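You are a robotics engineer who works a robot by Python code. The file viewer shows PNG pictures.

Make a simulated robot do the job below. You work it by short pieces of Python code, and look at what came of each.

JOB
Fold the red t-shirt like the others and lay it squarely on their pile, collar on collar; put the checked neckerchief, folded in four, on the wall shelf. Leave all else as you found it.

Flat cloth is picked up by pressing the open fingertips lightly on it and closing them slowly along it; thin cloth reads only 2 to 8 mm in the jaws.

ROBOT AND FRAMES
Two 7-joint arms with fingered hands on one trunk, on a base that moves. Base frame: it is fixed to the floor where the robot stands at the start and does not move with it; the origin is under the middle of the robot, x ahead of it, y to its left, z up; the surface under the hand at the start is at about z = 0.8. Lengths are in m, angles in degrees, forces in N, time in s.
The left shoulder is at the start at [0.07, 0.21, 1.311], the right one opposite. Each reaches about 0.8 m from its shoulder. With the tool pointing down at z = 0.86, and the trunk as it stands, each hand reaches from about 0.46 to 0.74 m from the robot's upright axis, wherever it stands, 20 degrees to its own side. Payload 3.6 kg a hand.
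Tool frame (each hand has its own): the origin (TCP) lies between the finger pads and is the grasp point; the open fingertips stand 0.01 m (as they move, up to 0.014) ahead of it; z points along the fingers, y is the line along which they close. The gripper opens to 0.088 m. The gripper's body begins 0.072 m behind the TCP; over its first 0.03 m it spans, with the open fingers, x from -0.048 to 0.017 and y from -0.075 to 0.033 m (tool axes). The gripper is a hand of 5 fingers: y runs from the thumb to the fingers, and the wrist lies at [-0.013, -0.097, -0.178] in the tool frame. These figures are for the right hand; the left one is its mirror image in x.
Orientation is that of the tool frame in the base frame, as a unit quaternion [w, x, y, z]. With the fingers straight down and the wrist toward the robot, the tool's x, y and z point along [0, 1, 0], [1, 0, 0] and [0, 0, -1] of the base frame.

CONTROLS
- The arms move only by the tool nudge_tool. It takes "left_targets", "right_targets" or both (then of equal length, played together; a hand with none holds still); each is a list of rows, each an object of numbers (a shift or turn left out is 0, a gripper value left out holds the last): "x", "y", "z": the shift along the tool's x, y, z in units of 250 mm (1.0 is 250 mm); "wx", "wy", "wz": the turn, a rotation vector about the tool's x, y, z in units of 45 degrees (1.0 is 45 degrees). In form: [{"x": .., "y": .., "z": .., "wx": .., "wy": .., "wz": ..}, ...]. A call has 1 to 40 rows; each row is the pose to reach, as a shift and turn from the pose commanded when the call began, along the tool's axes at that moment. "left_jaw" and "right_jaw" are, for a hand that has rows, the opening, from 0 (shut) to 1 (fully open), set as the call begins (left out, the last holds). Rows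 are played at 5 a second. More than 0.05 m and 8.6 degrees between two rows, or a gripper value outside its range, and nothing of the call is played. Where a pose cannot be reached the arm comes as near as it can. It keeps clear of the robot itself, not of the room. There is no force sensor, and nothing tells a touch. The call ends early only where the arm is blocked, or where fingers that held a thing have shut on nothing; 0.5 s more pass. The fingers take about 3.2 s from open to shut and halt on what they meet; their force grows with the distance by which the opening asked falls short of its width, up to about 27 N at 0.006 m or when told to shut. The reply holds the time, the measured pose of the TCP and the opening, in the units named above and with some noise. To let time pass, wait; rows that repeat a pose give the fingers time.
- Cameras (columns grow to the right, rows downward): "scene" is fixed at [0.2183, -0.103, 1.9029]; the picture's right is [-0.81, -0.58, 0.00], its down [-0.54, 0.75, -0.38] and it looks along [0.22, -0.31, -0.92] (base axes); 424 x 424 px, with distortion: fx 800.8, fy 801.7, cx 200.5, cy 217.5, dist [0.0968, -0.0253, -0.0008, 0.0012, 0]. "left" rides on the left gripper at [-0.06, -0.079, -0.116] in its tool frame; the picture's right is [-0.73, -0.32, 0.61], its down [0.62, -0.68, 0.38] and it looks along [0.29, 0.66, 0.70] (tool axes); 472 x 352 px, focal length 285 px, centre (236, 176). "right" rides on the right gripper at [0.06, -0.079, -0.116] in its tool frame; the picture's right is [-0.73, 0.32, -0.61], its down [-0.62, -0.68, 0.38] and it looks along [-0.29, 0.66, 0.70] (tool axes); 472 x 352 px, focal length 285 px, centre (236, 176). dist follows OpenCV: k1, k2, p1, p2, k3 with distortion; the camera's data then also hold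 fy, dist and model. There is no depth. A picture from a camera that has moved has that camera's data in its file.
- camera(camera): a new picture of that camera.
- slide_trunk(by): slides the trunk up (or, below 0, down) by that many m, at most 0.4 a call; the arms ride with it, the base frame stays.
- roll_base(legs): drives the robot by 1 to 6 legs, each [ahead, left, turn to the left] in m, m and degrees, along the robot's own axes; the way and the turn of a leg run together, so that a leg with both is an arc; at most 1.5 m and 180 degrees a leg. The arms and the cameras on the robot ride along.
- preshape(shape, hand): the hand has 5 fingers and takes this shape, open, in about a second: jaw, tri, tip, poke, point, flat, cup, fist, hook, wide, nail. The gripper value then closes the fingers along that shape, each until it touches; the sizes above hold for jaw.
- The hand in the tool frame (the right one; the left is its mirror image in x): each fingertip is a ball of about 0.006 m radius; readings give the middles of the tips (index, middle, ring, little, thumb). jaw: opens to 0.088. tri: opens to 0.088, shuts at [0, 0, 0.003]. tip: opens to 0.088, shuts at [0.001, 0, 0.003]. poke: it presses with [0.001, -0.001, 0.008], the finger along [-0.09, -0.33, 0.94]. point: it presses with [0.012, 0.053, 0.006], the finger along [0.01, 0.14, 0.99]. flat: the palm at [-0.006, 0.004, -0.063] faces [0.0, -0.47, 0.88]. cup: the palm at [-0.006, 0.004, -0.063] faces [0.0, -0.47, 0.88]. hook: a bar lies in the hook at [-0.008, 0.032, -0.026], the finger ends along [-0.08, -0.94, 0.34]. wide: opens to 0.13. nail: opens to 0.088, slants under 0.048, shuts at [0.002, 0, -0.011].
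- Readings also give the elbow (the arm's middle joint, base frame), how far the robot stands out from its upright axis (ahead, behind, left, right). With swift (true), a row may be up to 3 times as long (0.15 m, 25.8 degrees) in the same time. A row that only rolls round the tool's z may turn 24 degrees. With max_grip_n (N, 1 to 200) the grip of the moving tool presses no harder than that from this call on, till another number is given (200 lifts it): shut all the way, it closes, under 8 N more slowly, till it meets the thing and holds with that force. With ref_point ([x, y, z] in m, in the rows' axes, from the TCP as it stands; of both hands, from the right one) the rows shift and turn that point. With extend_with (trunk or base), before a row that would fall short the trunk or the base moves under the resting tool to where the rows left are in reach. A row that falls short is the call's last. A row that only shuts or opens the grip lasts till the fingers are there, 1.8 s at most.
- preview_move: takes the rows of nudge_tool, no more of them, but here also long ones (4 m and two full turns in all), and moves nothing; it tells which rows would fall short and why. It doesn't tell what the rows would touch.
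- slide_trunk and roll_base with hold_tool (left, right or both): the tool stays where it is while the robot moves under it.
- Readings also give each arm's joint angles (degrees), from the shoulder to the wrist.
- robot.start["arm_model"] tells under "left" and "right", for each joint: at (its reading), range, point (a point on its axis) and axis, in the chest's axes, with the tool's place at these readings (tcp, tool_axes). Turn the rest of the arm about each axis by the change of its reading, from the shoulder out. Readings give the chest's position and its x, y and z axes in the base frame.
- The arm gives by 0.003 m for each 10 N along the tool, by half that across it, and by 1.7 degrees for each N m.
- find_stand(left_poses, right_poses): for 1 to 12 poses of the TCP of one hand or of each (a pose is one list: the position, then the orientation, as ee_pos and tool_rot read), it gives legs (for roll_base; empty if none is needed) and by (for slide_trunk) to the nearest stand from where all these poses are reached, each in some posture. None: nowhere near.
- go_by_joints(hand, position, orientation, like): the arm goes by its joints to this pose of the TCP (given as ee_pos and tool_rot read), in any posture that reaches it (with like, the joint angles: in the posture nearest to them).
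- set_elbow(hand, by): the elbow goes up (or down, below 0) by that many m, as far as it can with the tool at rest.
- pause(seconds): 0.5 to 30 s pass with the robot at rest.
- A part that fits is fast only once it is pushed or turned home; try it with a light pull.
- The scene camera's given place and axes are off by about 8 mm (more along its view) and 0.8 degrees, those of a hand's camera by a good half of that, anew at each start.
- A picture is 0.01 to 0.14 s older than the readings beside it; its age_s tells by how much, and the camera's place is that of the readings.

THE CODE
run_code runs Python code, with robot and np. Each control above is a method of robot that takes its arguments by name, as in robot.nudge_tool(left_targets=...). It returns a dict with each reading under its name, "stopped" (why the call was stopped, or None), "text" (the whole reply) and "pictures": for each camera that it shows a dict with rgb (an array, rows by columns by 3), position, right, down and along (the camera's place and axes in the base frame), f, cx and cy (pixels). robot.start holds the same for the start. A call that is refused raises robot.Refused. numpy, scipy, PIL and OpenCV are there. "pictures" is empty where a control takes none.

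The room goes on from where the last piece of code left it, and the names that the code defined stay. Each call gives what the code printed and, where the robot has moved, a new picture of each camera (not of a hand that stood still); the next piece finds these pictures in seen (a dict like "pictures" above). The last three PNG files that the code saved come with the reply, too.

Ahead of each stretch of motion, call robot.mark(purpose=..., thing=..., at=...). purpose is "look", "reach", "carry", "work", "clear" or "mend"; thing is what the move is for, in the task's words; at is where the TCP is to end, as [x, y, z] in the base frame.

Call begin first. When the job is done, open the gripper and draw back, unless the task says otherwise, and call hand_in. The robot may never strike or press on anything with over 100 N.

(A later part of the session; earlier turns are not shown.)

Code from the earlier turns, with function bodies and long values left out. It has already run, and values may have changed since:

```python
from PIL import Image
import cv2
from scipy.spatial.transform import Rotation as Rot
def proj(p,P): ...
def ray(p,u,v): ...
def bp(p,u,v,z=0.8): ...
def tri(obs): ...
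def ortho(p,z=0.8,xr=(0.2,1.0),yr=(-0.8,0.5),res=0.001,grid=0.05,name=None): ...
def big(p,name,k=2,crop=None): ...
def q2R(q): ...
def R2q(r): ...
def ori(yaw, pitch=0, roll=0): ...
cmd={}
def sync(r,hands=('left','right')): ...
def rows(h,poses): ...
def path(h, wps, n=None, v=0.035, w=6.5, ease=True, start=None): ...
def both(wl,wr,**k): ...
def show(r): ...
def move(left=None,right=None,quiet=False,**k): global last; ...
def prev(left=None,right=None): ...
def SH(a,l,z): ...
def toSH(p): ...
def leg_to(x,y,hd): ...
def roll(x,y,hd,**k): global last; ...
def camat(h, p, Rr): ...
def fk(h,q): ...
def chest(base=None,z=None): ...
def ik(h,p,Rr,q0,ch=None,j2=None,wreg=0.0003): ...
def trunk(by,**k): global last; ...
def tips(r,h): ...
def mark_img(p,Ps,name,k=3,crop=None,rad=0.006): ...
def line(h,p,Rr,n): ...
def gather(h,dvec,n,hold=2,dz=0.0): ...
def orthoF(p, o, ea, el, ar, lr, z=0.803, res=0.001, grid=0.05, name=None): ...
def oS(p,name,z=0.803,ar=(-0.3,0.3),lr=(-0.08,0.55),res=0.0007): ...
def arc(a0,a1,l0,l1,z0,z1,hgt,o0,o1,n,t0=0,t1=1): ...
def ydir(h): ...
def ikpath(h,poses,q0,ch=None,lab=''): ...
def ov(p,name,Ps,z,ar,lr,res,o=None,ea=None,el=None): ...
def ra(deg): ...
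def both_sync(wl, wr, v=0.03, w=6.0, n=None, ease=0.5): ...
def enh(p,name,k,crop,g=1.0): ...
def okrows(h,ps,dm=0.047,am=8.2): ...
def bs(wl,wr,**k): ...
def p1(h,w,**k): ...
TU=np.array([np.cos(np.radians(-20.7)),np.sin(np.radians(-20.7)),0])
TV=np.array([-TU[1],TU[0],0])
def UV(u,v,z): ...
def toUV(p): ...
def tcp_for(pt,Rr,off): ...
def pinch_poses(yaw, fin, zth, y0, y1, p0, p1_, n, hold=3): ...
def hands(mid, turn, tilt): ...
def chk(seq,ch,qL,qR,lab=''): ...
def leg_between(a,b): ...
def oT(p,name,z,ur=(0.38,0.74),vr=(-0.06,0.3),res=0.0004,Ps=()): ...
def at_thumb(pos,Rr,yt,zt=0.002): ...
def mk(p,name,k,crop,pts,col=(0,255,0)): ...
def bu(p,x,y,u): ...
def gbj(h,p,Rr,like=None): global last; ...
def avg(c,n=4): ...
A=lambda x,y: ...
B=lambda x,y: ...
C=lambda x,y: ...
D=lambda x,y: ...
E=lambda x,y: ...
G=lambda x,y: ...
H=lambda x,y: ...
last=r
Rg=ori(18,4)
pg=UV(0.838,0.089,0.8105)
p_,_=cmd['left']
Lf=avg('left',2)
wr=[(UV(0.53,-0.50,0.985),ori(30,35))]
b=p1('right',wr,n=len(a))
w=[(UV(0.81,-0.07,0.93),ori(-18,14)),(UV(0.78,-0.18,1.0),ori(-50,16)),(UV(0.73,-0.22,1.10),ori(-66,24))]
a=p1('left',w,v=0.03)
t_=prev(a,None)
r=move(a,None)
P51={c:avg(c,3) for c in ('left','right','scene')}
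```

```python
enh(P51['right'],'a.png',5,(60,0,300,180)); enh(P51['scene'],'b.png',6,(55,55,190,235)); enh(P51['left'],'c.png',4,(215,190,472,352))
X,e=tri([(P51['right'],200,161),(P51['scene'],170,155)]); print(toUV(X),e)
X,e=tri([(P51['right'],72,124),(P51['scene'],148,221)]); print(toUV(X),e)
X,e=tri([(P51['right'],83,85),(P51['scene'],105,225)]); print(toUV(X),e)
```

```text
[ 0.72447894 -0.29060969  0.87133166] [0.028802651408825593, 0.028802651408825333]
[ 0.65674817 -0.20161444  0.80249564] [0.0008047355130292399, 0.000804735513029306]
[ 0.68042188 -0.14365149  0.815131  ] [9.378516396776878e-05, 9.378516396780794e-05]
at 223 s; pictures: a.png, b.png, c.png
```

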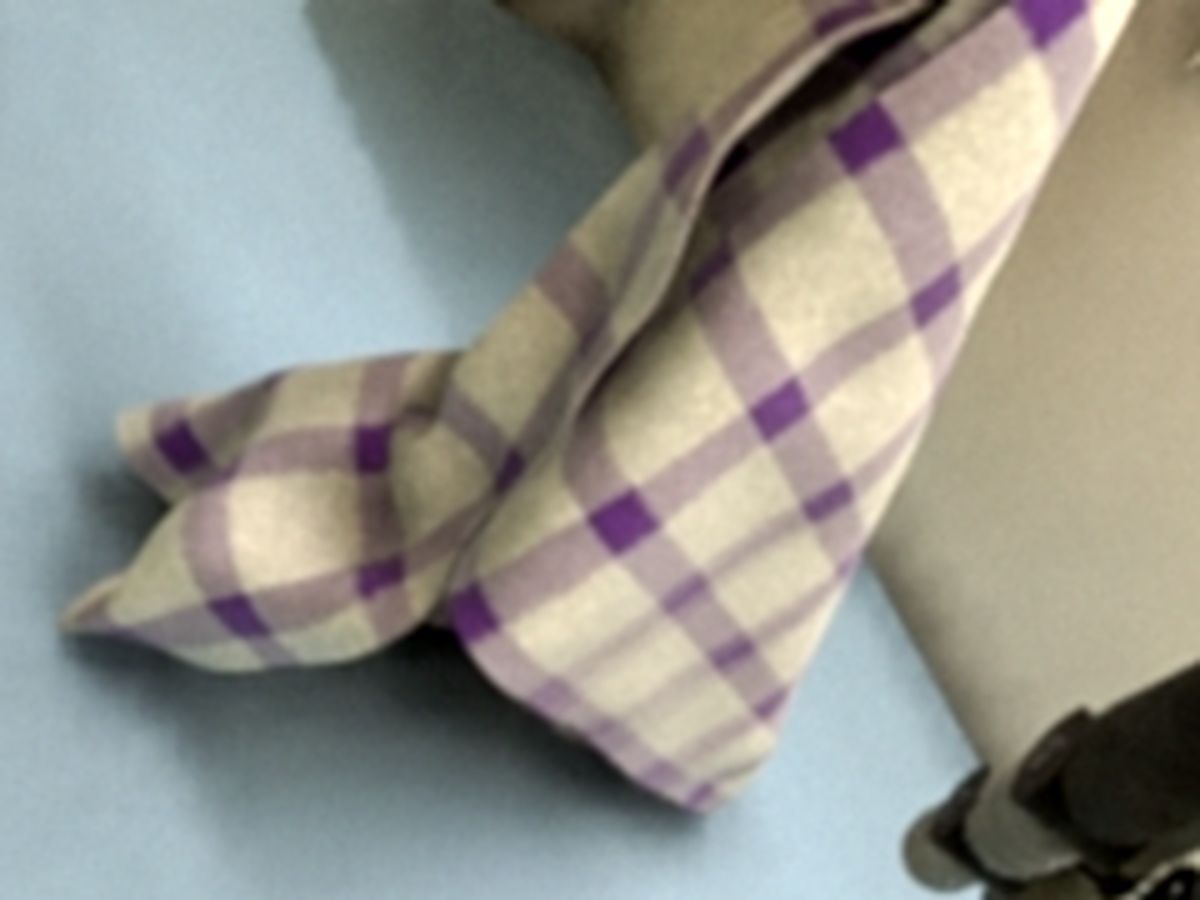

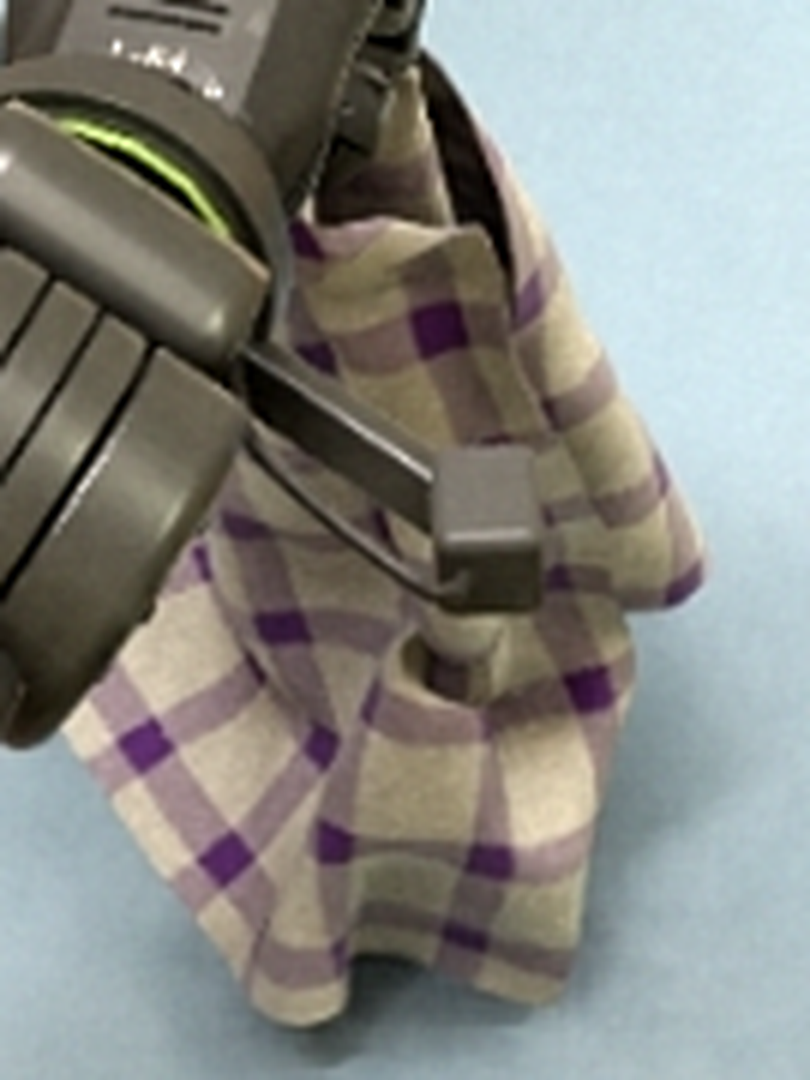

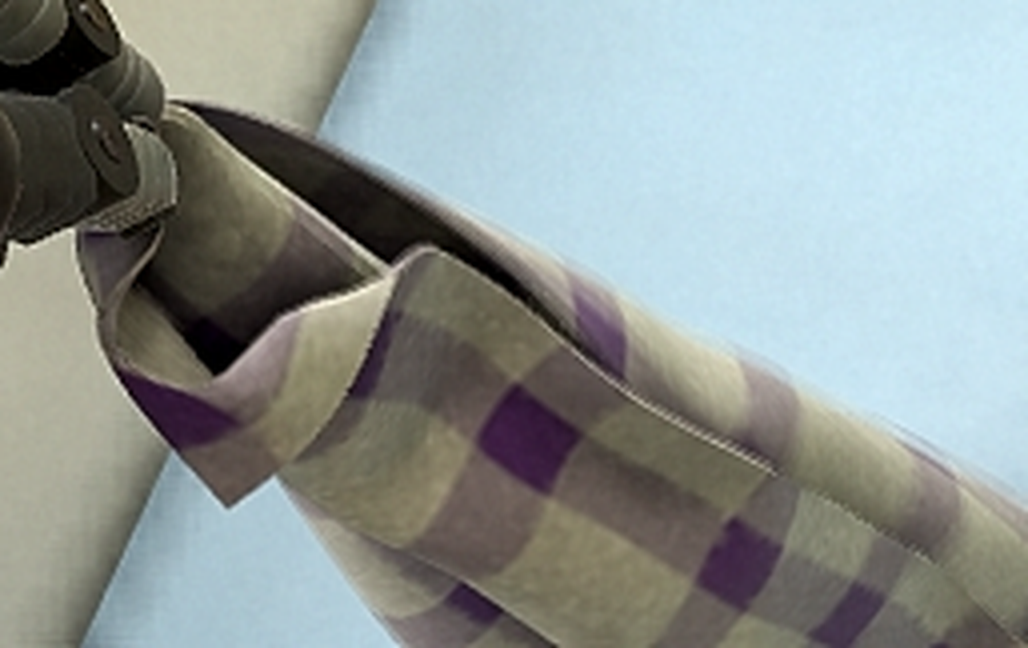

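```python
robot.mark(purpose='carry',thing='checked neckerchief',at=[float(x) for x in cmd['left'][0]+[0,0,0.185]])
r=trunk(0.185)
P52={c:avg(c,3) for c in ('left','right','scene')}
big(P52['scene'],'a.png',2.5); big(P52['right'],'b.png',2.5)
```

```text
chest [0.071, -0.2875, 1.3916]
t 226.2 stopped None
left [ 0.6054 -0.4646  1.2848] err mm [0. 0. 0.] ang 0.0 grip 0.0 J [78.2, 42.0, -72.1, 109.5, 59.3, -45.7, 28.6] elb [0.5009, -0.028, 1.35]
right [ 0.4345 -0.6145  1.1648] err mm [0. 0. 0.] ang 0.0 grip 0.085 J [34.0, 68.5, -43.2, 129.2, 60.4, -45.6, 14.4] elb [0.044, -0.799, 1.295]
at 227 s; pictures: scene, right, left, a.png, b.png
```

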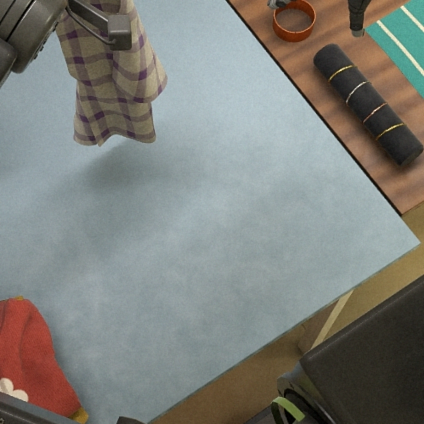

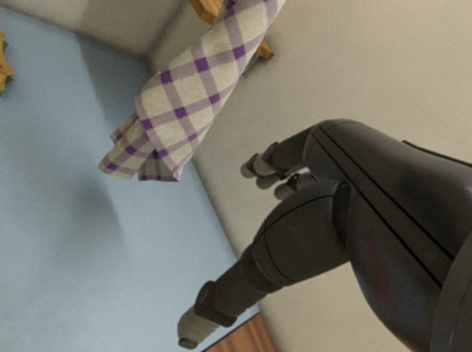

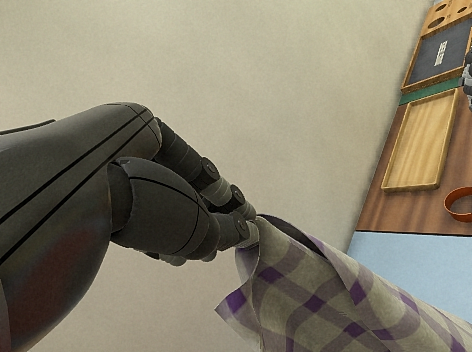

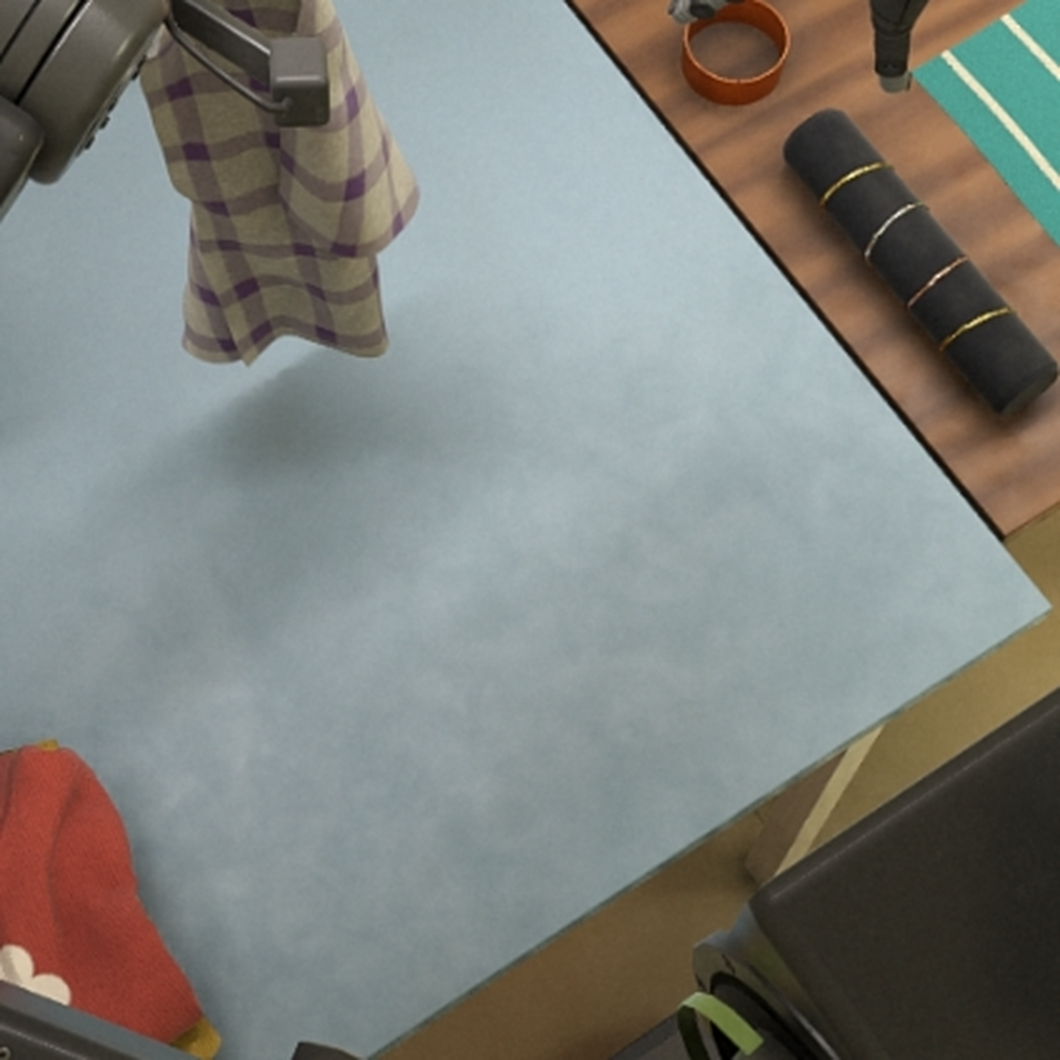

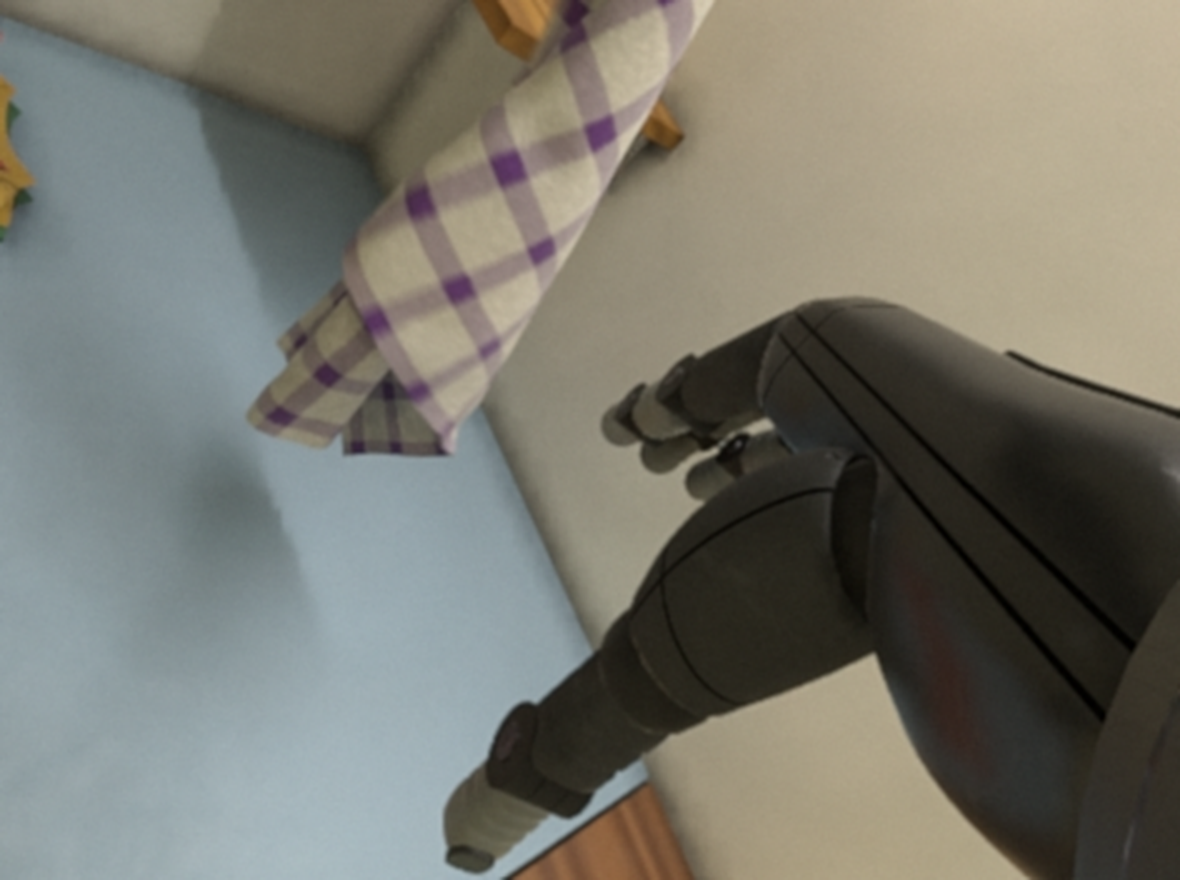

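```python
def epi(pa,pts,pb,name,k,crop,zr=(0.82,1.25)):
    enh(pb,name,k,crop); im=np.array(Image.open(name)); cols=[(255,0,0),(0,200,0),(0,0,255),(255,160,0),(0,220,220),(255,0,255)]
    for i,(x,y) in enumerate(pts):
        d=ray(pa,x,y); ts=np.linspace(0.1,1.3,400); X=pa['position']+ts[:,None]*d; X=X[(X[:,2]>zr[0])&(X[:,2]<zr[1])]
        q=proj(pb,X); ok=~np.isnan(q).any(1); q=(q[ok]+0.5-crop[:2])*k
        if len(q)>1: cv2.polylines(im,[q.astype(np.int32)],False,cols[i%6],1)
    Image.fromarray(im).save(name)
enh(P52['right'],'a.png',7,(85,60,225,200))
epi(P52['right'],[(138,182),(181,181),(99.5,167),(131,179),(111.5,139),(138,107)],P52['scene'],'b.png',7,(50,0,190,160))
enh(P52['left'],'c.png',4,(200,190,472,352))
```

```text
at 227 s; pictures: a.png, b.png, c.png
```

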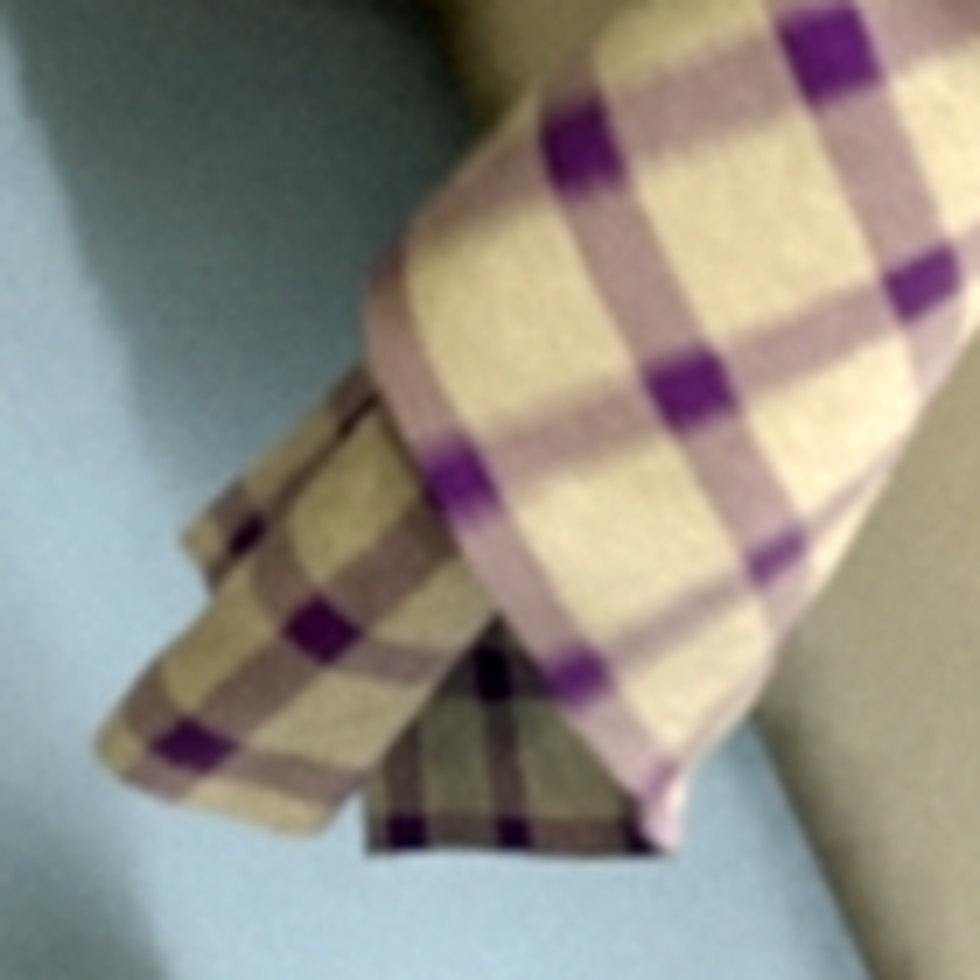

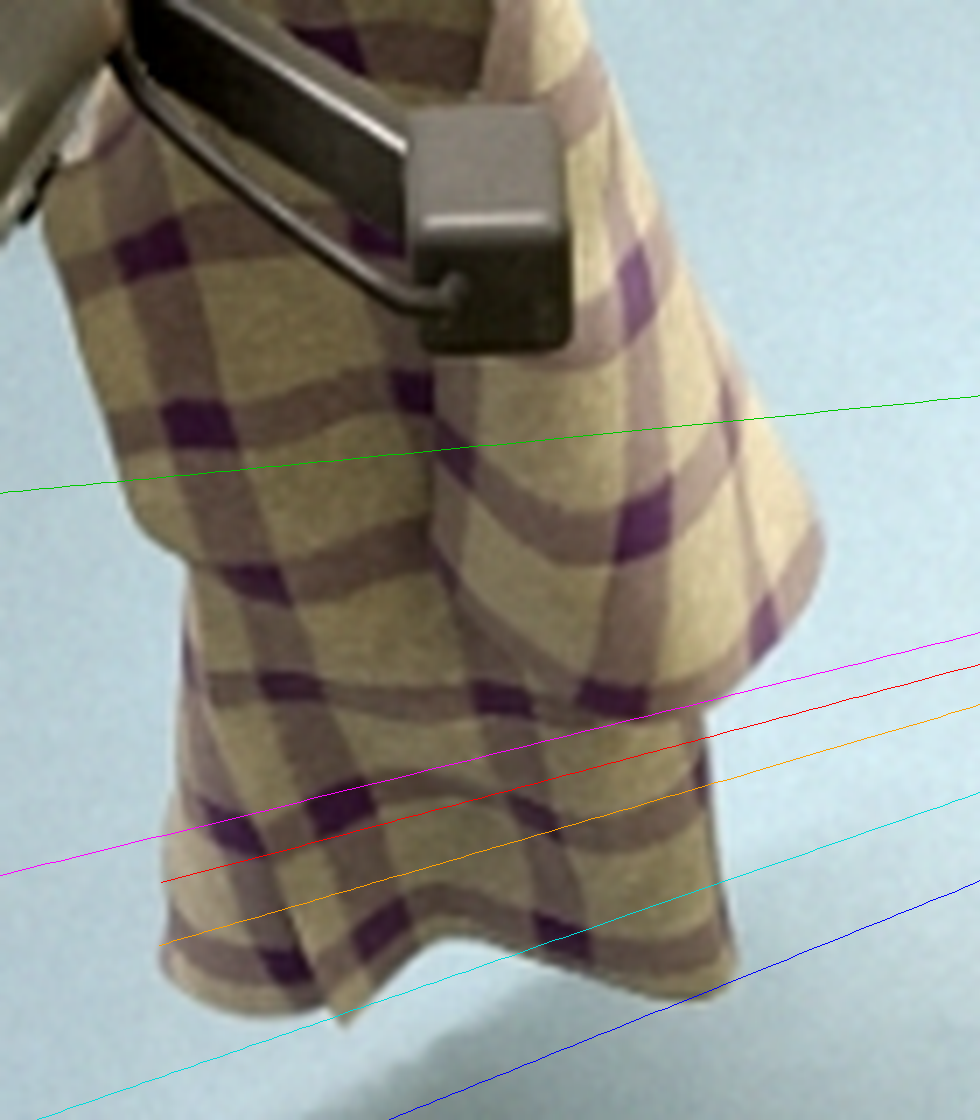

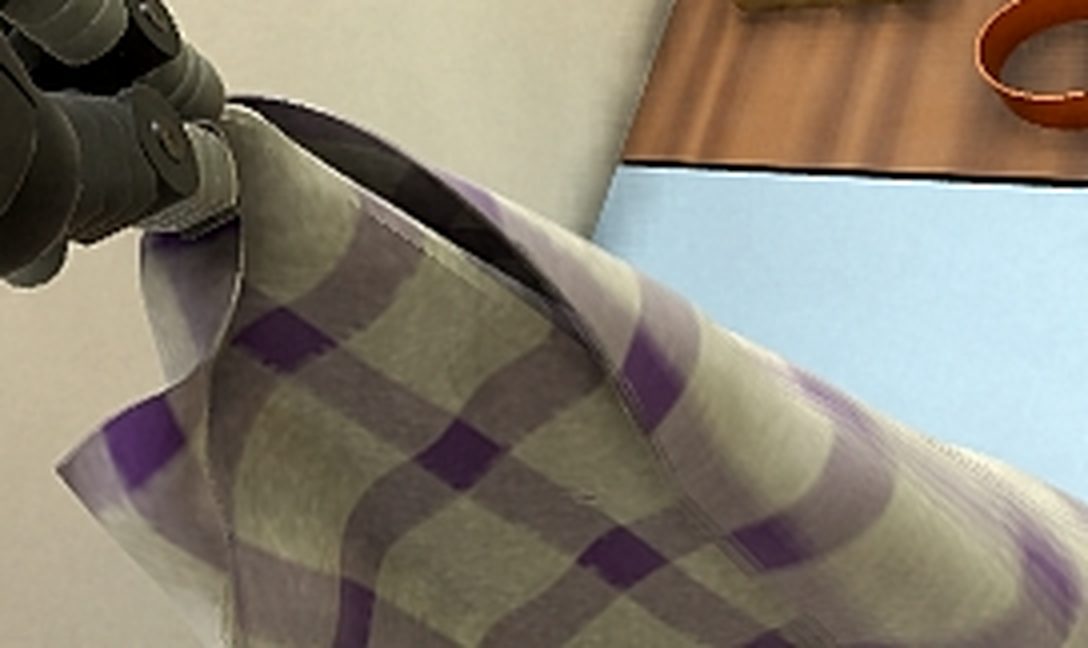

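```python
Rr7=lambda x,y:(P52['right'],85+x/7-.5,60+y/7-.5)
S7=lambda x,y:(P52['scene'],50+x/7-.5,y/7-.5)
F=dict(Cb=[Rr7(182,542),S7(345,1027)],lowfold=[Rr7(97,750),S7(715,1000)],sqA=[Rr7(460,482),S7(765,628)],sqB=[Rr7(580,148),S7(645,520)],sqC=[Rr7(825,50),S7(632,288)],sqD=[Rr7(245,535),S7(380,928)],sqE=[Rr7(690,388),S7(728,425)],sq0=[Rr7(385,270),S7(612,697)])
for k,o in F.items():
    X,e=tri(o); print(k,toUV(X).round(4),np.round(e,4))
p=P52['right']; print('cam',toUV(p['position']))
for nm,(x,y) in dict(Ca=(368,855),s1=(405,830),s2=(510,830),s3=(640,830),tip=(672,850),up2=(492,670)).items():
    d=ray(p,*Rr7(x,y)[1:]); print(nm,[toUV(p['position']+d*t).round(3) for t in (0.38,0.42,0.46,0.5)])
```

```text
Cb [ 0.7302 -0.1805  0.9461] [0.0007 0.0007]
lowfold [ 0.6914 -0.2403  0.9552] [0.0004 0.0004]
sqA [ 0.6969 -0.2612  1.0626] [0.0008 0.0008]
sqB [ 0.6958 -0.2405  1.1142] [0.0002 0.0002]
sqC [ 0.7115 -0.2508  1.15  ] [0.0012 0.0012]
sqD [ 0.7328 -0.193   0.9655] [0.0009 0.0009]
sqE [ 0.715  -0.2674  1.0972] [0.001 0.001]
sq0 [ 0.692  -0.2285  1.0734] [0.0011 0.0011]
cam [ 0.50515699 -0.44485795  1.2584    ]
Ca [array([ 0.716, -0.283,  0.986]), array([ 0.738, -0.266,  0.958]), array([ 0.76 , -0.249,  0.929]), array([ 0.782, -0.232,  0.901])]
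s1 [array([ 0.721, -0.281,  0.992]), array([ 0.744, -0.264,  0.964]), array([ 0.766, -0.247,  0.936]), array([ 0.789, -0.23 ,  0.908])]
s2 [array([ 0.736, -0.287,  1.001]), array([ 0.76 , -0.271,  0.974]), array([ 0.784, -0.254,  0.947]), array([ 0.809, -0.238,  0.919])]
s3 [array([ 0.754, -0.296,  1.013]), array([ 0.78 , -0.28 ,  0.987]), array([ 0.806, -0.264,  0.961]), array([ 0.833, -0.248,  0.936])]
tip [array([ 0.758, -0.301,  1.014]), array([ 0.785, -0.286,  0.989]), array([ 0.812, -0.271,  0.963]), array([ 0.838, -0.255,  0.937])]
up2 [array([ 0.733, -0.262,  1.016]), array([ 0.757, -0.243,  0.99 ]), array([ 0.781, -0.224,  0.964]), array([ 0.805, -0.204,  0.939])]
at 227 s; pictures: none, as the robot has not moved
```

```python
def side(h,head,up=0.0,tilt=0.0):
    # level hand, index on top; head: heading of the fingers (tool z) in the table frame; up: fingers point upward by that much
    a=np.radians(head); hz=TU*np.cos(a)+TV*np.sin(a); U=np.array([0,0,1.0])
    z=hz*np.cos(np.radians(up))+U*np.sin(np.radians(up)); top=U*np.cos(np.radians(up))-hz*np.sin(np.radians(up))
    x=top if h=='right' else -top
    y=np.cross(z,x)
    return Rot.from_matrix(np.array([x,y,z]).T)*Rot.from_euler('z',tilt,degrees=True)
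print(last['left_joint angles'],last['right_joint angles'],last['chest position'])
Rl=cmd['left'][1]
for pl_ in (UV(0.66,-0.2,1.35),UV(0.64,-0.2,1.34),UV(0.68,-0.2,1.37)):
    a=p1('left',[(pl_,Rl)]); print(prev(a,None)[:90]); ikpath('left',a[-1:],np.array(last['left_joint angles']))
    d=pl_-cmd['left'][0]; cd=UV(0.78,-0.232,0.905)+d
    for hd in (70,85):
        Rs=side('right',hd,-5); pre=cd-Rs.apply([0,0,0.08])+[0,0,0.012]
        b=p1('right',[(pre,Rs),(cd+[0,0,0.012],Rs)]); print('  ',hd,toUV(cd).round(3),len(b),prev(None,b)[:120]); ikpath('right',b[::5]+b[-1:],np.array(last['right_joint angles']))
```

```text
[78.2, 42.0, -72.1, 109.5, 59.3, -45.7, 28.6] [34.0, 68.5, -43.2, 129.2, 60.4, -45.6, 14.4] [0.071, -0.2875, 1.3916]
every row is in reach
left fingertips at the last pose, as now bent (base frame): [[0.544,
 left [ 85.  49. -67. 124.  65. -55.  36.] 0.0 elbow(chest) [ 0.29  0.43 -0.01] u 0.46 v 0.19 z 1.38
   70 [ 0.709 -0.211  0.97 ] 21 every row is in reach
right fingertips at the last pose, as now bent (base frame): [[0.628, -0.477, 0.987], [0.628, -0.4
 right [ 30.  70. -43. 127.  62. -39.  16.] 0.0 elbow(chest) [ 0.15 -0.49 -0.1 ] u 0.32 v -0.73 z 1.29
 right [ 16.  66. -45. 115.  79.  -9.  19.] 0.0 elbow(chest) [ 0.13 -0.48 -0.13] u 0.30 v -0.72 z 1.26
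 right [ 20.  52. -63.  97.  68.  19.  53.] 0.0 elbow(chest) [ 0.15 -0.43 -0.19] u 0.32 v -0.68 z 1.20
 right [ 20.  35. -64.  82.  69.  25.  58.] 0.0 elbow(chest) [ 0.17 -0.36 -0.25] u 0.34 v -0.60 z 1.15
 right [ 24.  18. -64.  68.  70.  24.  54.] 0.0 elbow(chest) [ 0.2  -0.28 -0.27] u 0.37 v -0.52 z 1.12
 right [ 24.  18. -64.  68.  70.  24.  54.] 0.0 elbow(chest) [ 0.2  -0.28 -0.27] u 0.37 v -0.52 z 1.12
   85 [ 0.709 -0.211  0.97 ] 20 every row is in reach
right fingertips at the last pose, as now bent (base frame): [[0.634, -0.466, 0.987], [0.635, -0.4
 right [ 31.  69. -43. 126.  65. -40.  14.] 0.0 elbow(chest) [ 0.15 -0.49 -0.1 ] u 0.32 v -0.73 z 1.29
 right [ 11.  55. -30. 108.  97. -28.  -4.] 0.0 elbow(chest) [ 0.13 -0.45 -0.18] u 0.30 v -0.69 z 1.21
 right [  6.  28. -20.  83. 118. -36. -18.] 0.0 elbow(chest) [ 0.12 -0.34 -0.27] u 0.29 v -0.59 z 1.12
 right [ 11.  13. -19.  66. 122. -38. -25.] 0.0 elbow(chest) [ 0.16 -0.27 -0.29] u 0.33 v -0.51 z 1.10
 right [ 15.   3. -21.  59. 120. -33. -30.] 0.0 elbow(chest) [ 0.17 -0.21 -0.29] u 0.34 v -0.45 z 1.10
every row is in reach
left fingertips at the last pose, as now bent (base frame): [[0.526,
 left [ 83.  51. -67. 129.  62. -56.  40.] 0.0 elbow(chest) [ 0.28  0.43 -0.01] u 0.45 v 0.19 z 1.38
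   70 [ 0.689 -0.211  0.96 ] 21 every row is in reach
right fingertips at the last pose, as now bent (base frame): [[0.609, -0.47, 0.977], [0.61, -0.472
 right [ 30.  70. -43. 127.  62. -39.  16.] 0.0 elbow(chest) [ 0.15 -0.49 -0.1 ] u 0.32 v -0.73 z 1.29
 right [ 16.  66. -46. 115.  79.  -8.  18.] 0.0 elbow(chest) [ 0.13 -0.48 -0.13] u 0.30 v -0.72 z 1.26
 right [ 18.  52. -64.  97.  67.  21.  52.] 0.0 elbow(chest) [ 0.15 -0.43 -0.19] u 0.32 v -0.68 z 1.20
 right [ 18.  35. -65.  83.  69.  27.  57.] 0.0 elbow(chest) [ 0.16 -0.36 -0.25] u 0.33 v -0.61 z 1.14
 right [ 22.  19. -64.  69.  69.  26.  52.] 0.0 elbow(chest) [ 0.19 -0.28 -0.27] u 0.36 v -0.52 z 1.12
 right [ 22.  19. -64.  69.  69.  26.  52.] 0.0 elbow(chest) [ 0.19 -0.28 -0.27] u 0.36 v -0.52 z 1.12
   85 [ 0.689 -0.211  0.96 ] 20 every row is in reach
right fingertips at the last pose, as now bent (base frame): [[0.615, -0.459, 0.977], [0.616, -0.4
 right [ 31.  69. -43. 126.  64. -39.  14.] 0.0 elbow(chest) [ 0.15 -0.49 -0.1 ] u 0.32 v -0.73 z 1.29
 right [  9.  56. -29. 108.  98. -28.  -6.] 0.0 elbow(chest) [ 0.12 -0.45 -0.18] u 0.29 v -0.70 z 1.21
 right [  3.  28. -19.  84. 119. -36. -20.] 0.0 elbow(chest) [ 0.11 -0.34 -0.27] u 0.28 v -0.59 z 1.12
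 right [  8.  13. -18.  68. 122. -38. -27.] 0.0 elbow(chest) [ 0.14 -0.27 -0.29] u 0.31 v -0.51 z 1.10
 right [ 11.   3. -21.  62. 120. -33. -32.] 0.0 elbow(chest) [ 0.16 -0.21 -0.29] u 0.33 v -0.46 z 1.10
every row is in reach
left fingertips at the last pose, as now bent (base frame): [[0.563,
 left [ 87.  47. -67. 118.  69. -56.  32.] 0.0 elbow(chest) [ 0.3   0.42 -0.  ] u 0.47 v 0.18 z 1.39
   70 [ 0.729 -0.211  0.99 ] 21 every row is in reach
right fingertips at the last pose, as now bent (base frame): [[0.646, -0.484, 1.007], [0.647, -0.4
 right [ 30.  70. -43. 127.  62. -39.  16.] 0.0 elbow(chest) [ 0.15 -0.49 -0.1 ] u 0.32 v -0.73 z 1.30
 right [ 16.  66. -43. 116.  77. -11.  21.] 0.0 elbow(chest) [ 0.13 -0.48 -0.13] u 0.30 v -0.72 z 1.26
 right [ 20.  52. -60.  99.  70.  16.  52.] 0.0 elbow(chest) [ 0.15 -0.44 -0.19] u 0.32 v -0.68 z 1.20
 right [ 21.  35. -61.  84.  71.  21.  56.] 0.0 elbow(chest) [ 0.18 -0.36 -0.24] u 0.35 v -0.60 z 1.15
 right [ 26.  18. -61.  69.  71.  20.  52.] 0.0 elbow(chest) [ 0.21 -0.28 -0.26] u 0.38 v -0.52 z 1.13
 right [ 26.  18. -61.  69.  71.  20.  52.] 0.0 elbow(chest) [ 0.21 -0.28 -0.26] u 0.38 v -0.52 z 1.13
   85 [ 0.729 -0.211  0.99 ] 20 every row is in reach
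right fingertips at the last pose, as now bent (base frame): [[0.652, -0.473, 1.007], [0.654, -0.4
 right [ 32.  69. -43. 126.  65. -40.  14.] 0.0 elbow(chest) [ 0.15 -0.49 -0.1 ] u 0.33 v -0.73 z 1.29
 right [ 14.  56. -32. 107.  96. -29.  -2.] 0.0 elbow(chest) [ 0.14 -0.45 -0.17] u 0.31 v -0.69 z 1.22
 right [  9.  29. -22.  84. 116. -35. -14.] 0.0 elbow(chest) [ 0.14 -0.35 -0.26] u 0.31 v -0.59 z 1.13
 right [ 15.  14. -20.  66. 120. -36. -21.] 0.0 elbow(chest) [ 0.17 -0.27 -0.28] u 0.34 v -0.51 z 1.11
 right [ 18.   4. -23.  60. 118. -31. -26.] 0.0 elbow(chest) [ 0.19 -0.22 -0.28] u 0.36 v -0.46 z 1.11
at 227 s; pictures: scene
```

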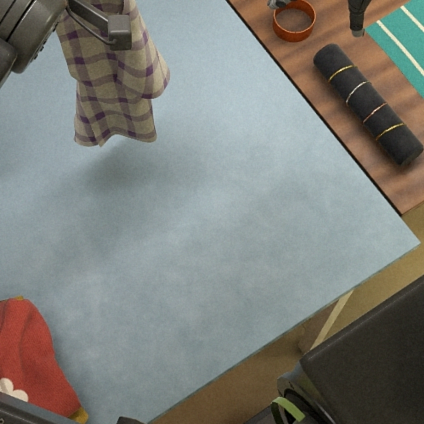

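```python
pl_=UV(0.67,-0.21,1.36); dL=pl_-cmd['left'][0]; cd=UV(0.78,-0.232,0.905)+dL
Rs=side('right',88,-5); pre=cd-Rs.apply([0,0,0.115])+[0,0,0.012]
b=p1('right',[(pre,Rs)]); a=p1('left',[(pl_,Rl)],n=10); a+=[a[-1]]*(len(b)-len(a))
t_=prev(a,b); print(len(b),t_[:80],toUV(pre)); assert t_.startswith('every')
print([toUV(p).round(2) for p,o in b[::3]])
robot.mark(purpose='reach',thing='checked neckerchief',at=[float(x) for x in cd])
r=move(a,b,right_jaw=0.55); print(toUV(r['left_elbow']))
P53={c:avg(c,3) for c in ('left','right','scene')}
big(P53['right'],'a.png',2.5); big(P53['scene'],'b.png',2)
```

```text
17 every row is in reach
left fingertips at the last pose, as now bent (base frame) [ 0.7154596  -0.33587898  1.00222291]
[array([ 0.63, -0.42,  1.16]), array([ 0.64, -0.41,  1.13]), array([ 0.66, -0.39,  1.1 ]), array([ 0.68, -0.37,  1.07]), array([ 0.7 , -0.35,  1.03]), array([ 0.71, -0.34,  1.01])]
t 232.2 stopped None
left [ 0.5528 -0.4321  1.3604] err mm [0.3 1.2 0.4] ang 0.2 grip 0.0 J [85.4, 46.8, -66.1, 121.4, 66.0, -56.3, 34.9] elb [0.496, -0.004, 1.385]
right [ 0.5509 -0.567   1.0025] err mm [0.4 0.1 0.3] ang 0.2 grip 0.048 J [16.6, 20.0, -23.6, 62.7, 129.4, -41.7, -24.7] elb [0.127, -0.633, 1.119]
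[0.46539414 0.17158175 1.385     ]
at 232 s; pictures: scene, right, left, a.png, b.png
```

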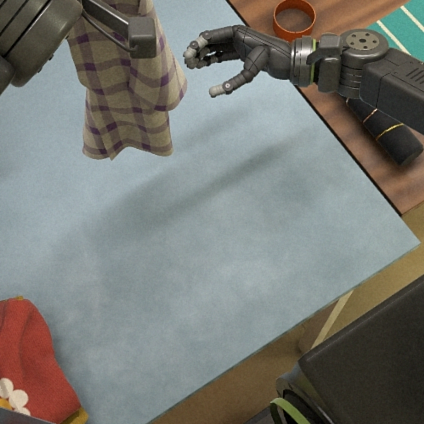

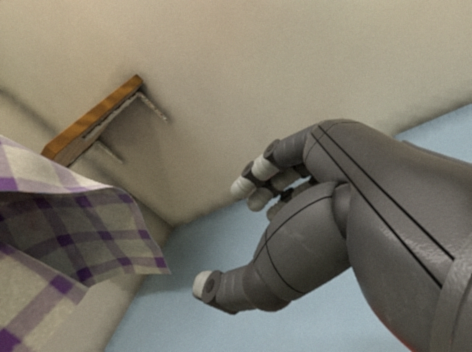

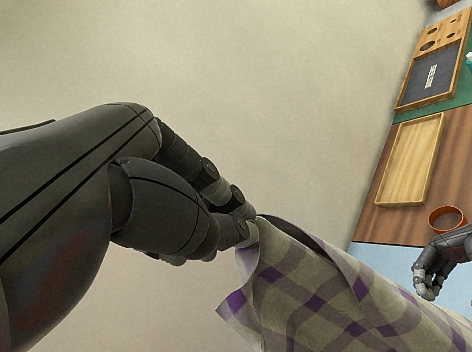

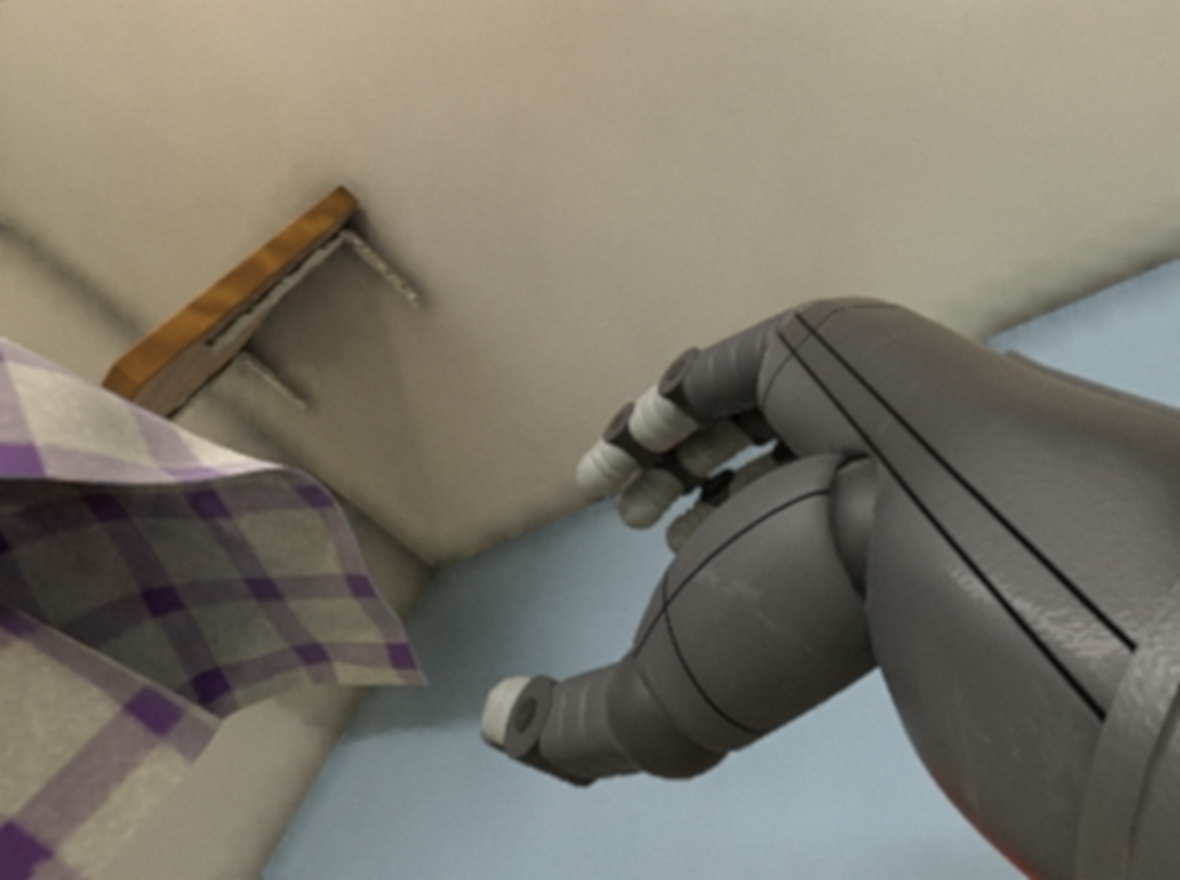

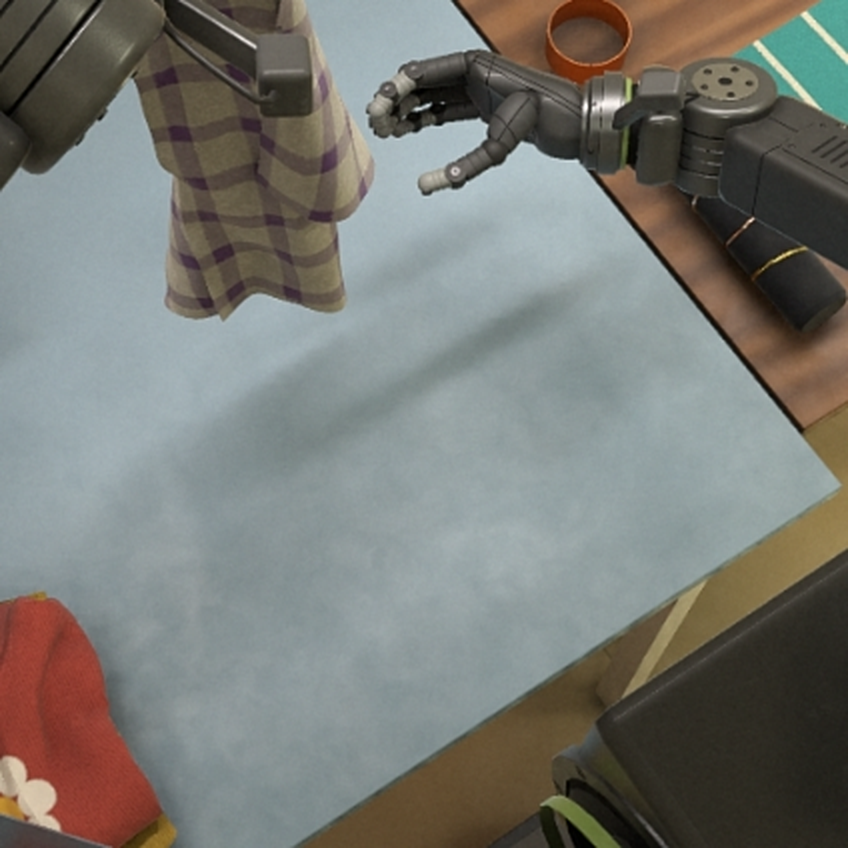

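```python
def shifted(p,d): q=dict(p); q['position']=p['position']+d; return q
dd=np.array(last['left_ee_pos'])-np.array([0.6054,-0.4646,1.2848])
Ro=shifted(P52['right'],dd); So=shifted(P52['scene'],dd); Rn=avg('right',3)
O=lambda x,y:(Ro,85+x/7-.5,60+y/7-.5); N=lambda x,y:(Rn,x/2.5-.5,y/2.5-.5)
F=dict(Cd=[O(368,855),N(426,683)],s1=[O(405,830),N(402,657)],s2=[O(510,830),N(359,585)],s3=[O(640,830),N(312,493)],up2=[O(492,670),N(260,587)],lowfold=[O(320,830),N(220,720)])
for k,o in F.items():
    X,e=tri(o); F[k]=X; print(k,toUV(X).round(4),np.round(e,4))
print([toUV(t).round(3) for t in tips(last,'right')])
mk(Rn,'a.png',4,(0,140,280,352),[F['Cd']]+list(tips(last,'right')))
# shelf's right end
for nm,(x,y) in dict(top_back=(342,186),low_back=(357,205)).items(): print(nm,bu(Rn,x/2.5-.5,y/2.5-.5,1.055))
```

```text
Cd [ 0.7276 -0.2158  0.9684] [0. 0.]
s1 [ 0.7297 -0.217   0.9814] [0.0002 0.0002]
s2 [ 0.7314 -0.2372  1.0135] [0. 0.]
s3 [ 0.736  -0.2574  1.0453] [0.001 0.001]
up2 [ 0.7265 -0.2062  1.0323] [0.0009 0.0009]
lowfold [ 0.6776 -0.2426  1.025 ] [0.0021 0.0021]
[array([ 0.746, -0.333,  1.007]), array([ 0.746, -0.335,  0.993]), array([ 0.747, -0.337,  0.98 ]), array([ 0.748, -0.35 ,  0.967]), array([ 0.684, -0.332,  1.003])]
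top_back [ 1.055 -0.05   1.132]
low_back [ 1.055 -0.047  1.116]
at 232 s; pictures: a.png
```

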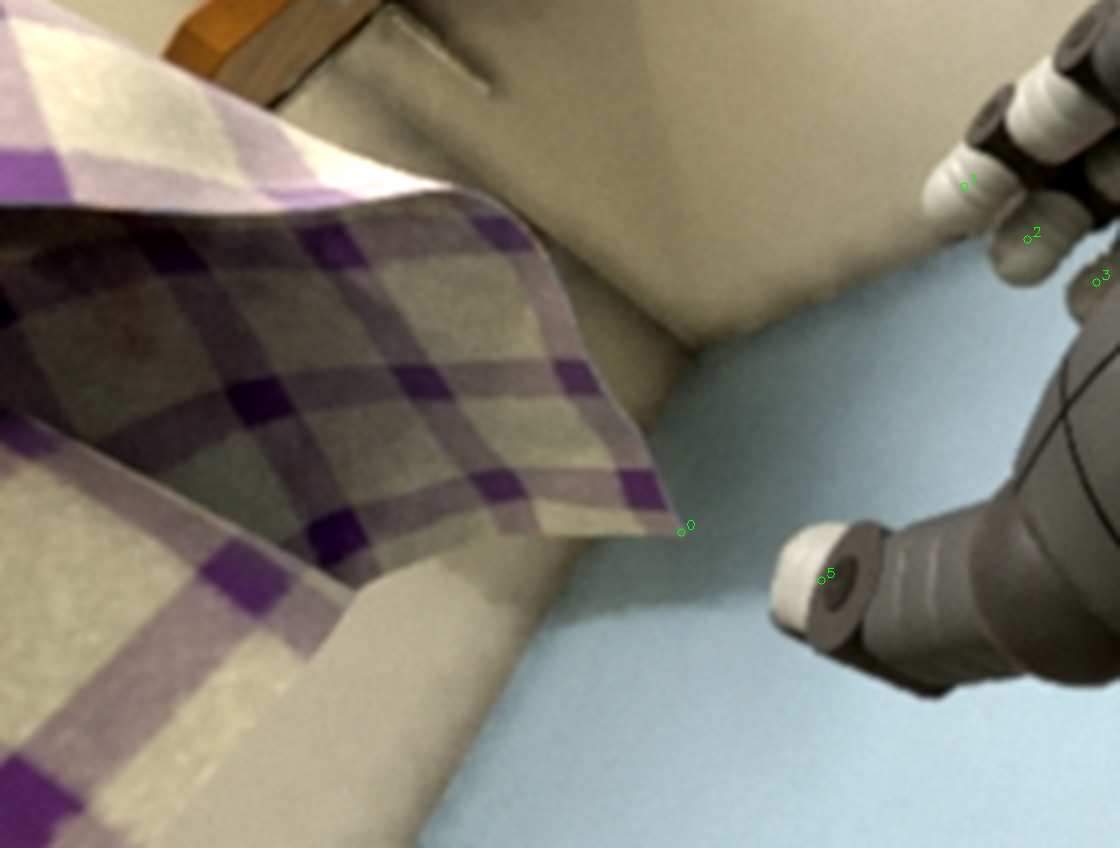

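```python
Rs=side('right',88,5); g=UV(0.729,-0.208,0.990)
b=p1('right',[(UV(0.729,-0.27,0.985),side('right',88,1)),(g,Rs)],v=0.022); t_=prev(None,b); print(len(b),t_[:80]); assert t_.startswith('every')
robot.mark(purpose='reach',thing='checked neckerchief',at=[float(x) for x in g])
r=move(None,b,right_jaw=0.4)
Rn=avg('right',2); mk(Rn,'a.png',4,(100,130,340,340),[UV(0.728,-0.216,0.968),UV(0.7297,-0.217,0.9814),g])
```

```text
8 every row is in reach
right fingertips at the last pose, as now bent (base frame
t 234.4 stopped None
left [ 0.5532 -0.4311  1.3602] err mm [0.7 2.2 0.2] ang 0.2 grip 0.0 J [85.4, 46.8, -66.1, 121.5, 66.0, -56.3, 34.9] elb [0.496, -0.003, 1.385]
right [ 0.6092 -0.4513  0.99  ] err mm [0.8 1.  0. ] ang 0.2 grip 0.0344 J [24.8, -0.9, -20.7, 38.1, 136.1, -47.2, -42.4] elb [0.207, -0.547, 1.125]
at 234 s; pictures: scene, right, a.png
```

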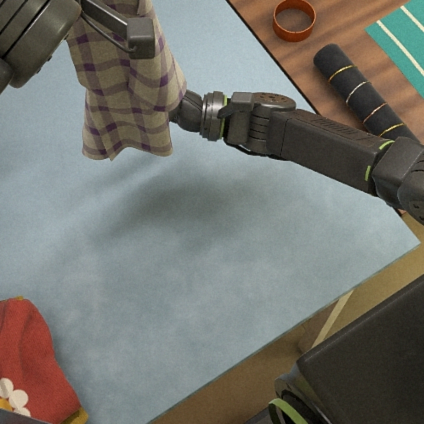

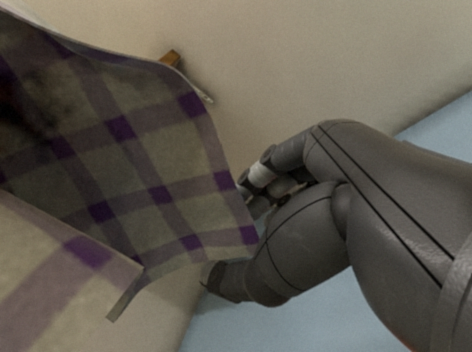

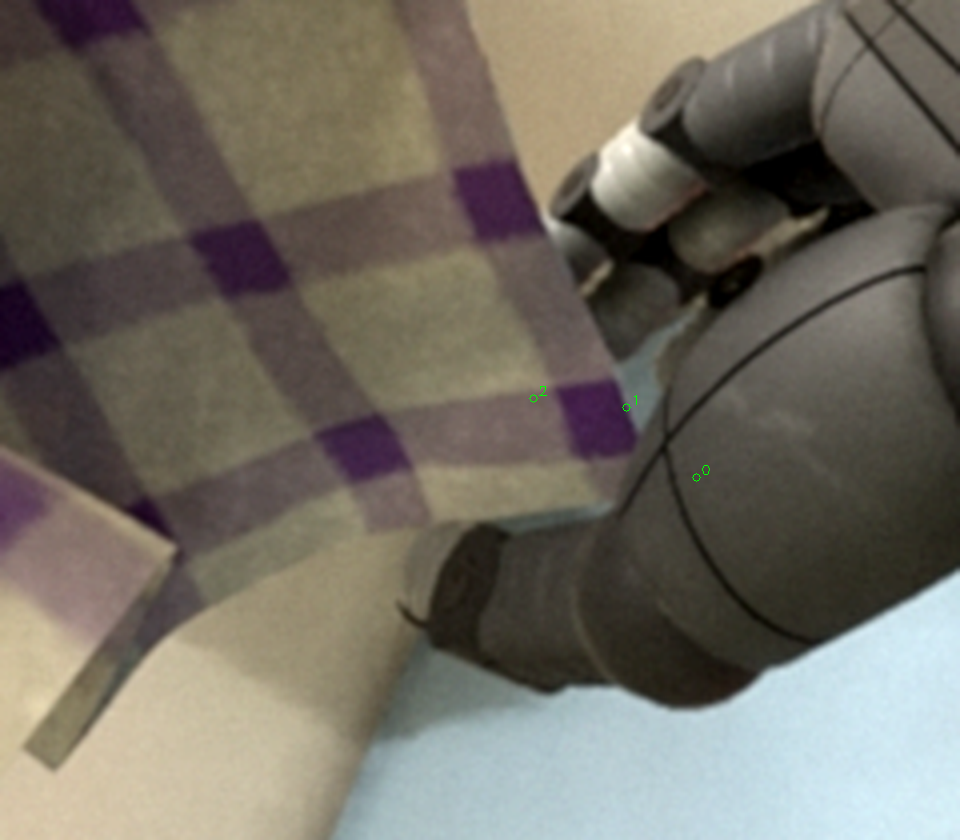

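```python
r=move(None,[cmd['right']]*8,right_jaw=0.0)
print(r['right_fingertips'])
Rn=avg('right',2); mk(Rn,'a.png',4,(100,130,340,340),[])
```

```text
t 238.8 stopped None
left [ 0.5531 -0.4314  1.3604] err mm [0.6 1.9 0.4] ang 0.2 grip 0.0 J [85.3, 46.8, -66.1, 121.5, 65.9, -56.2, 34.9] elb [0.496, -0.003, 1.385]
right [ 0.6089 -0.4524  0.9906] err mm [ 0.5 -0.1  0.6] ang 0.2 grip 0.0 J [24.7, -0.8, -20.6, 38.4, 135.9, -47.2, -42.2] elb [0.206, -0.548, 1.125]
[[0.0059, 0.0048, 0.0043], [-0.0096, -0.0039, 0.003], [-0.0242, -0.001, 0.0009], [-0.036, 0.0002, -0.0106], [0.0011, -0.0017, 0.0022]]
at 239 s; pictures: scene, right, a.png
```

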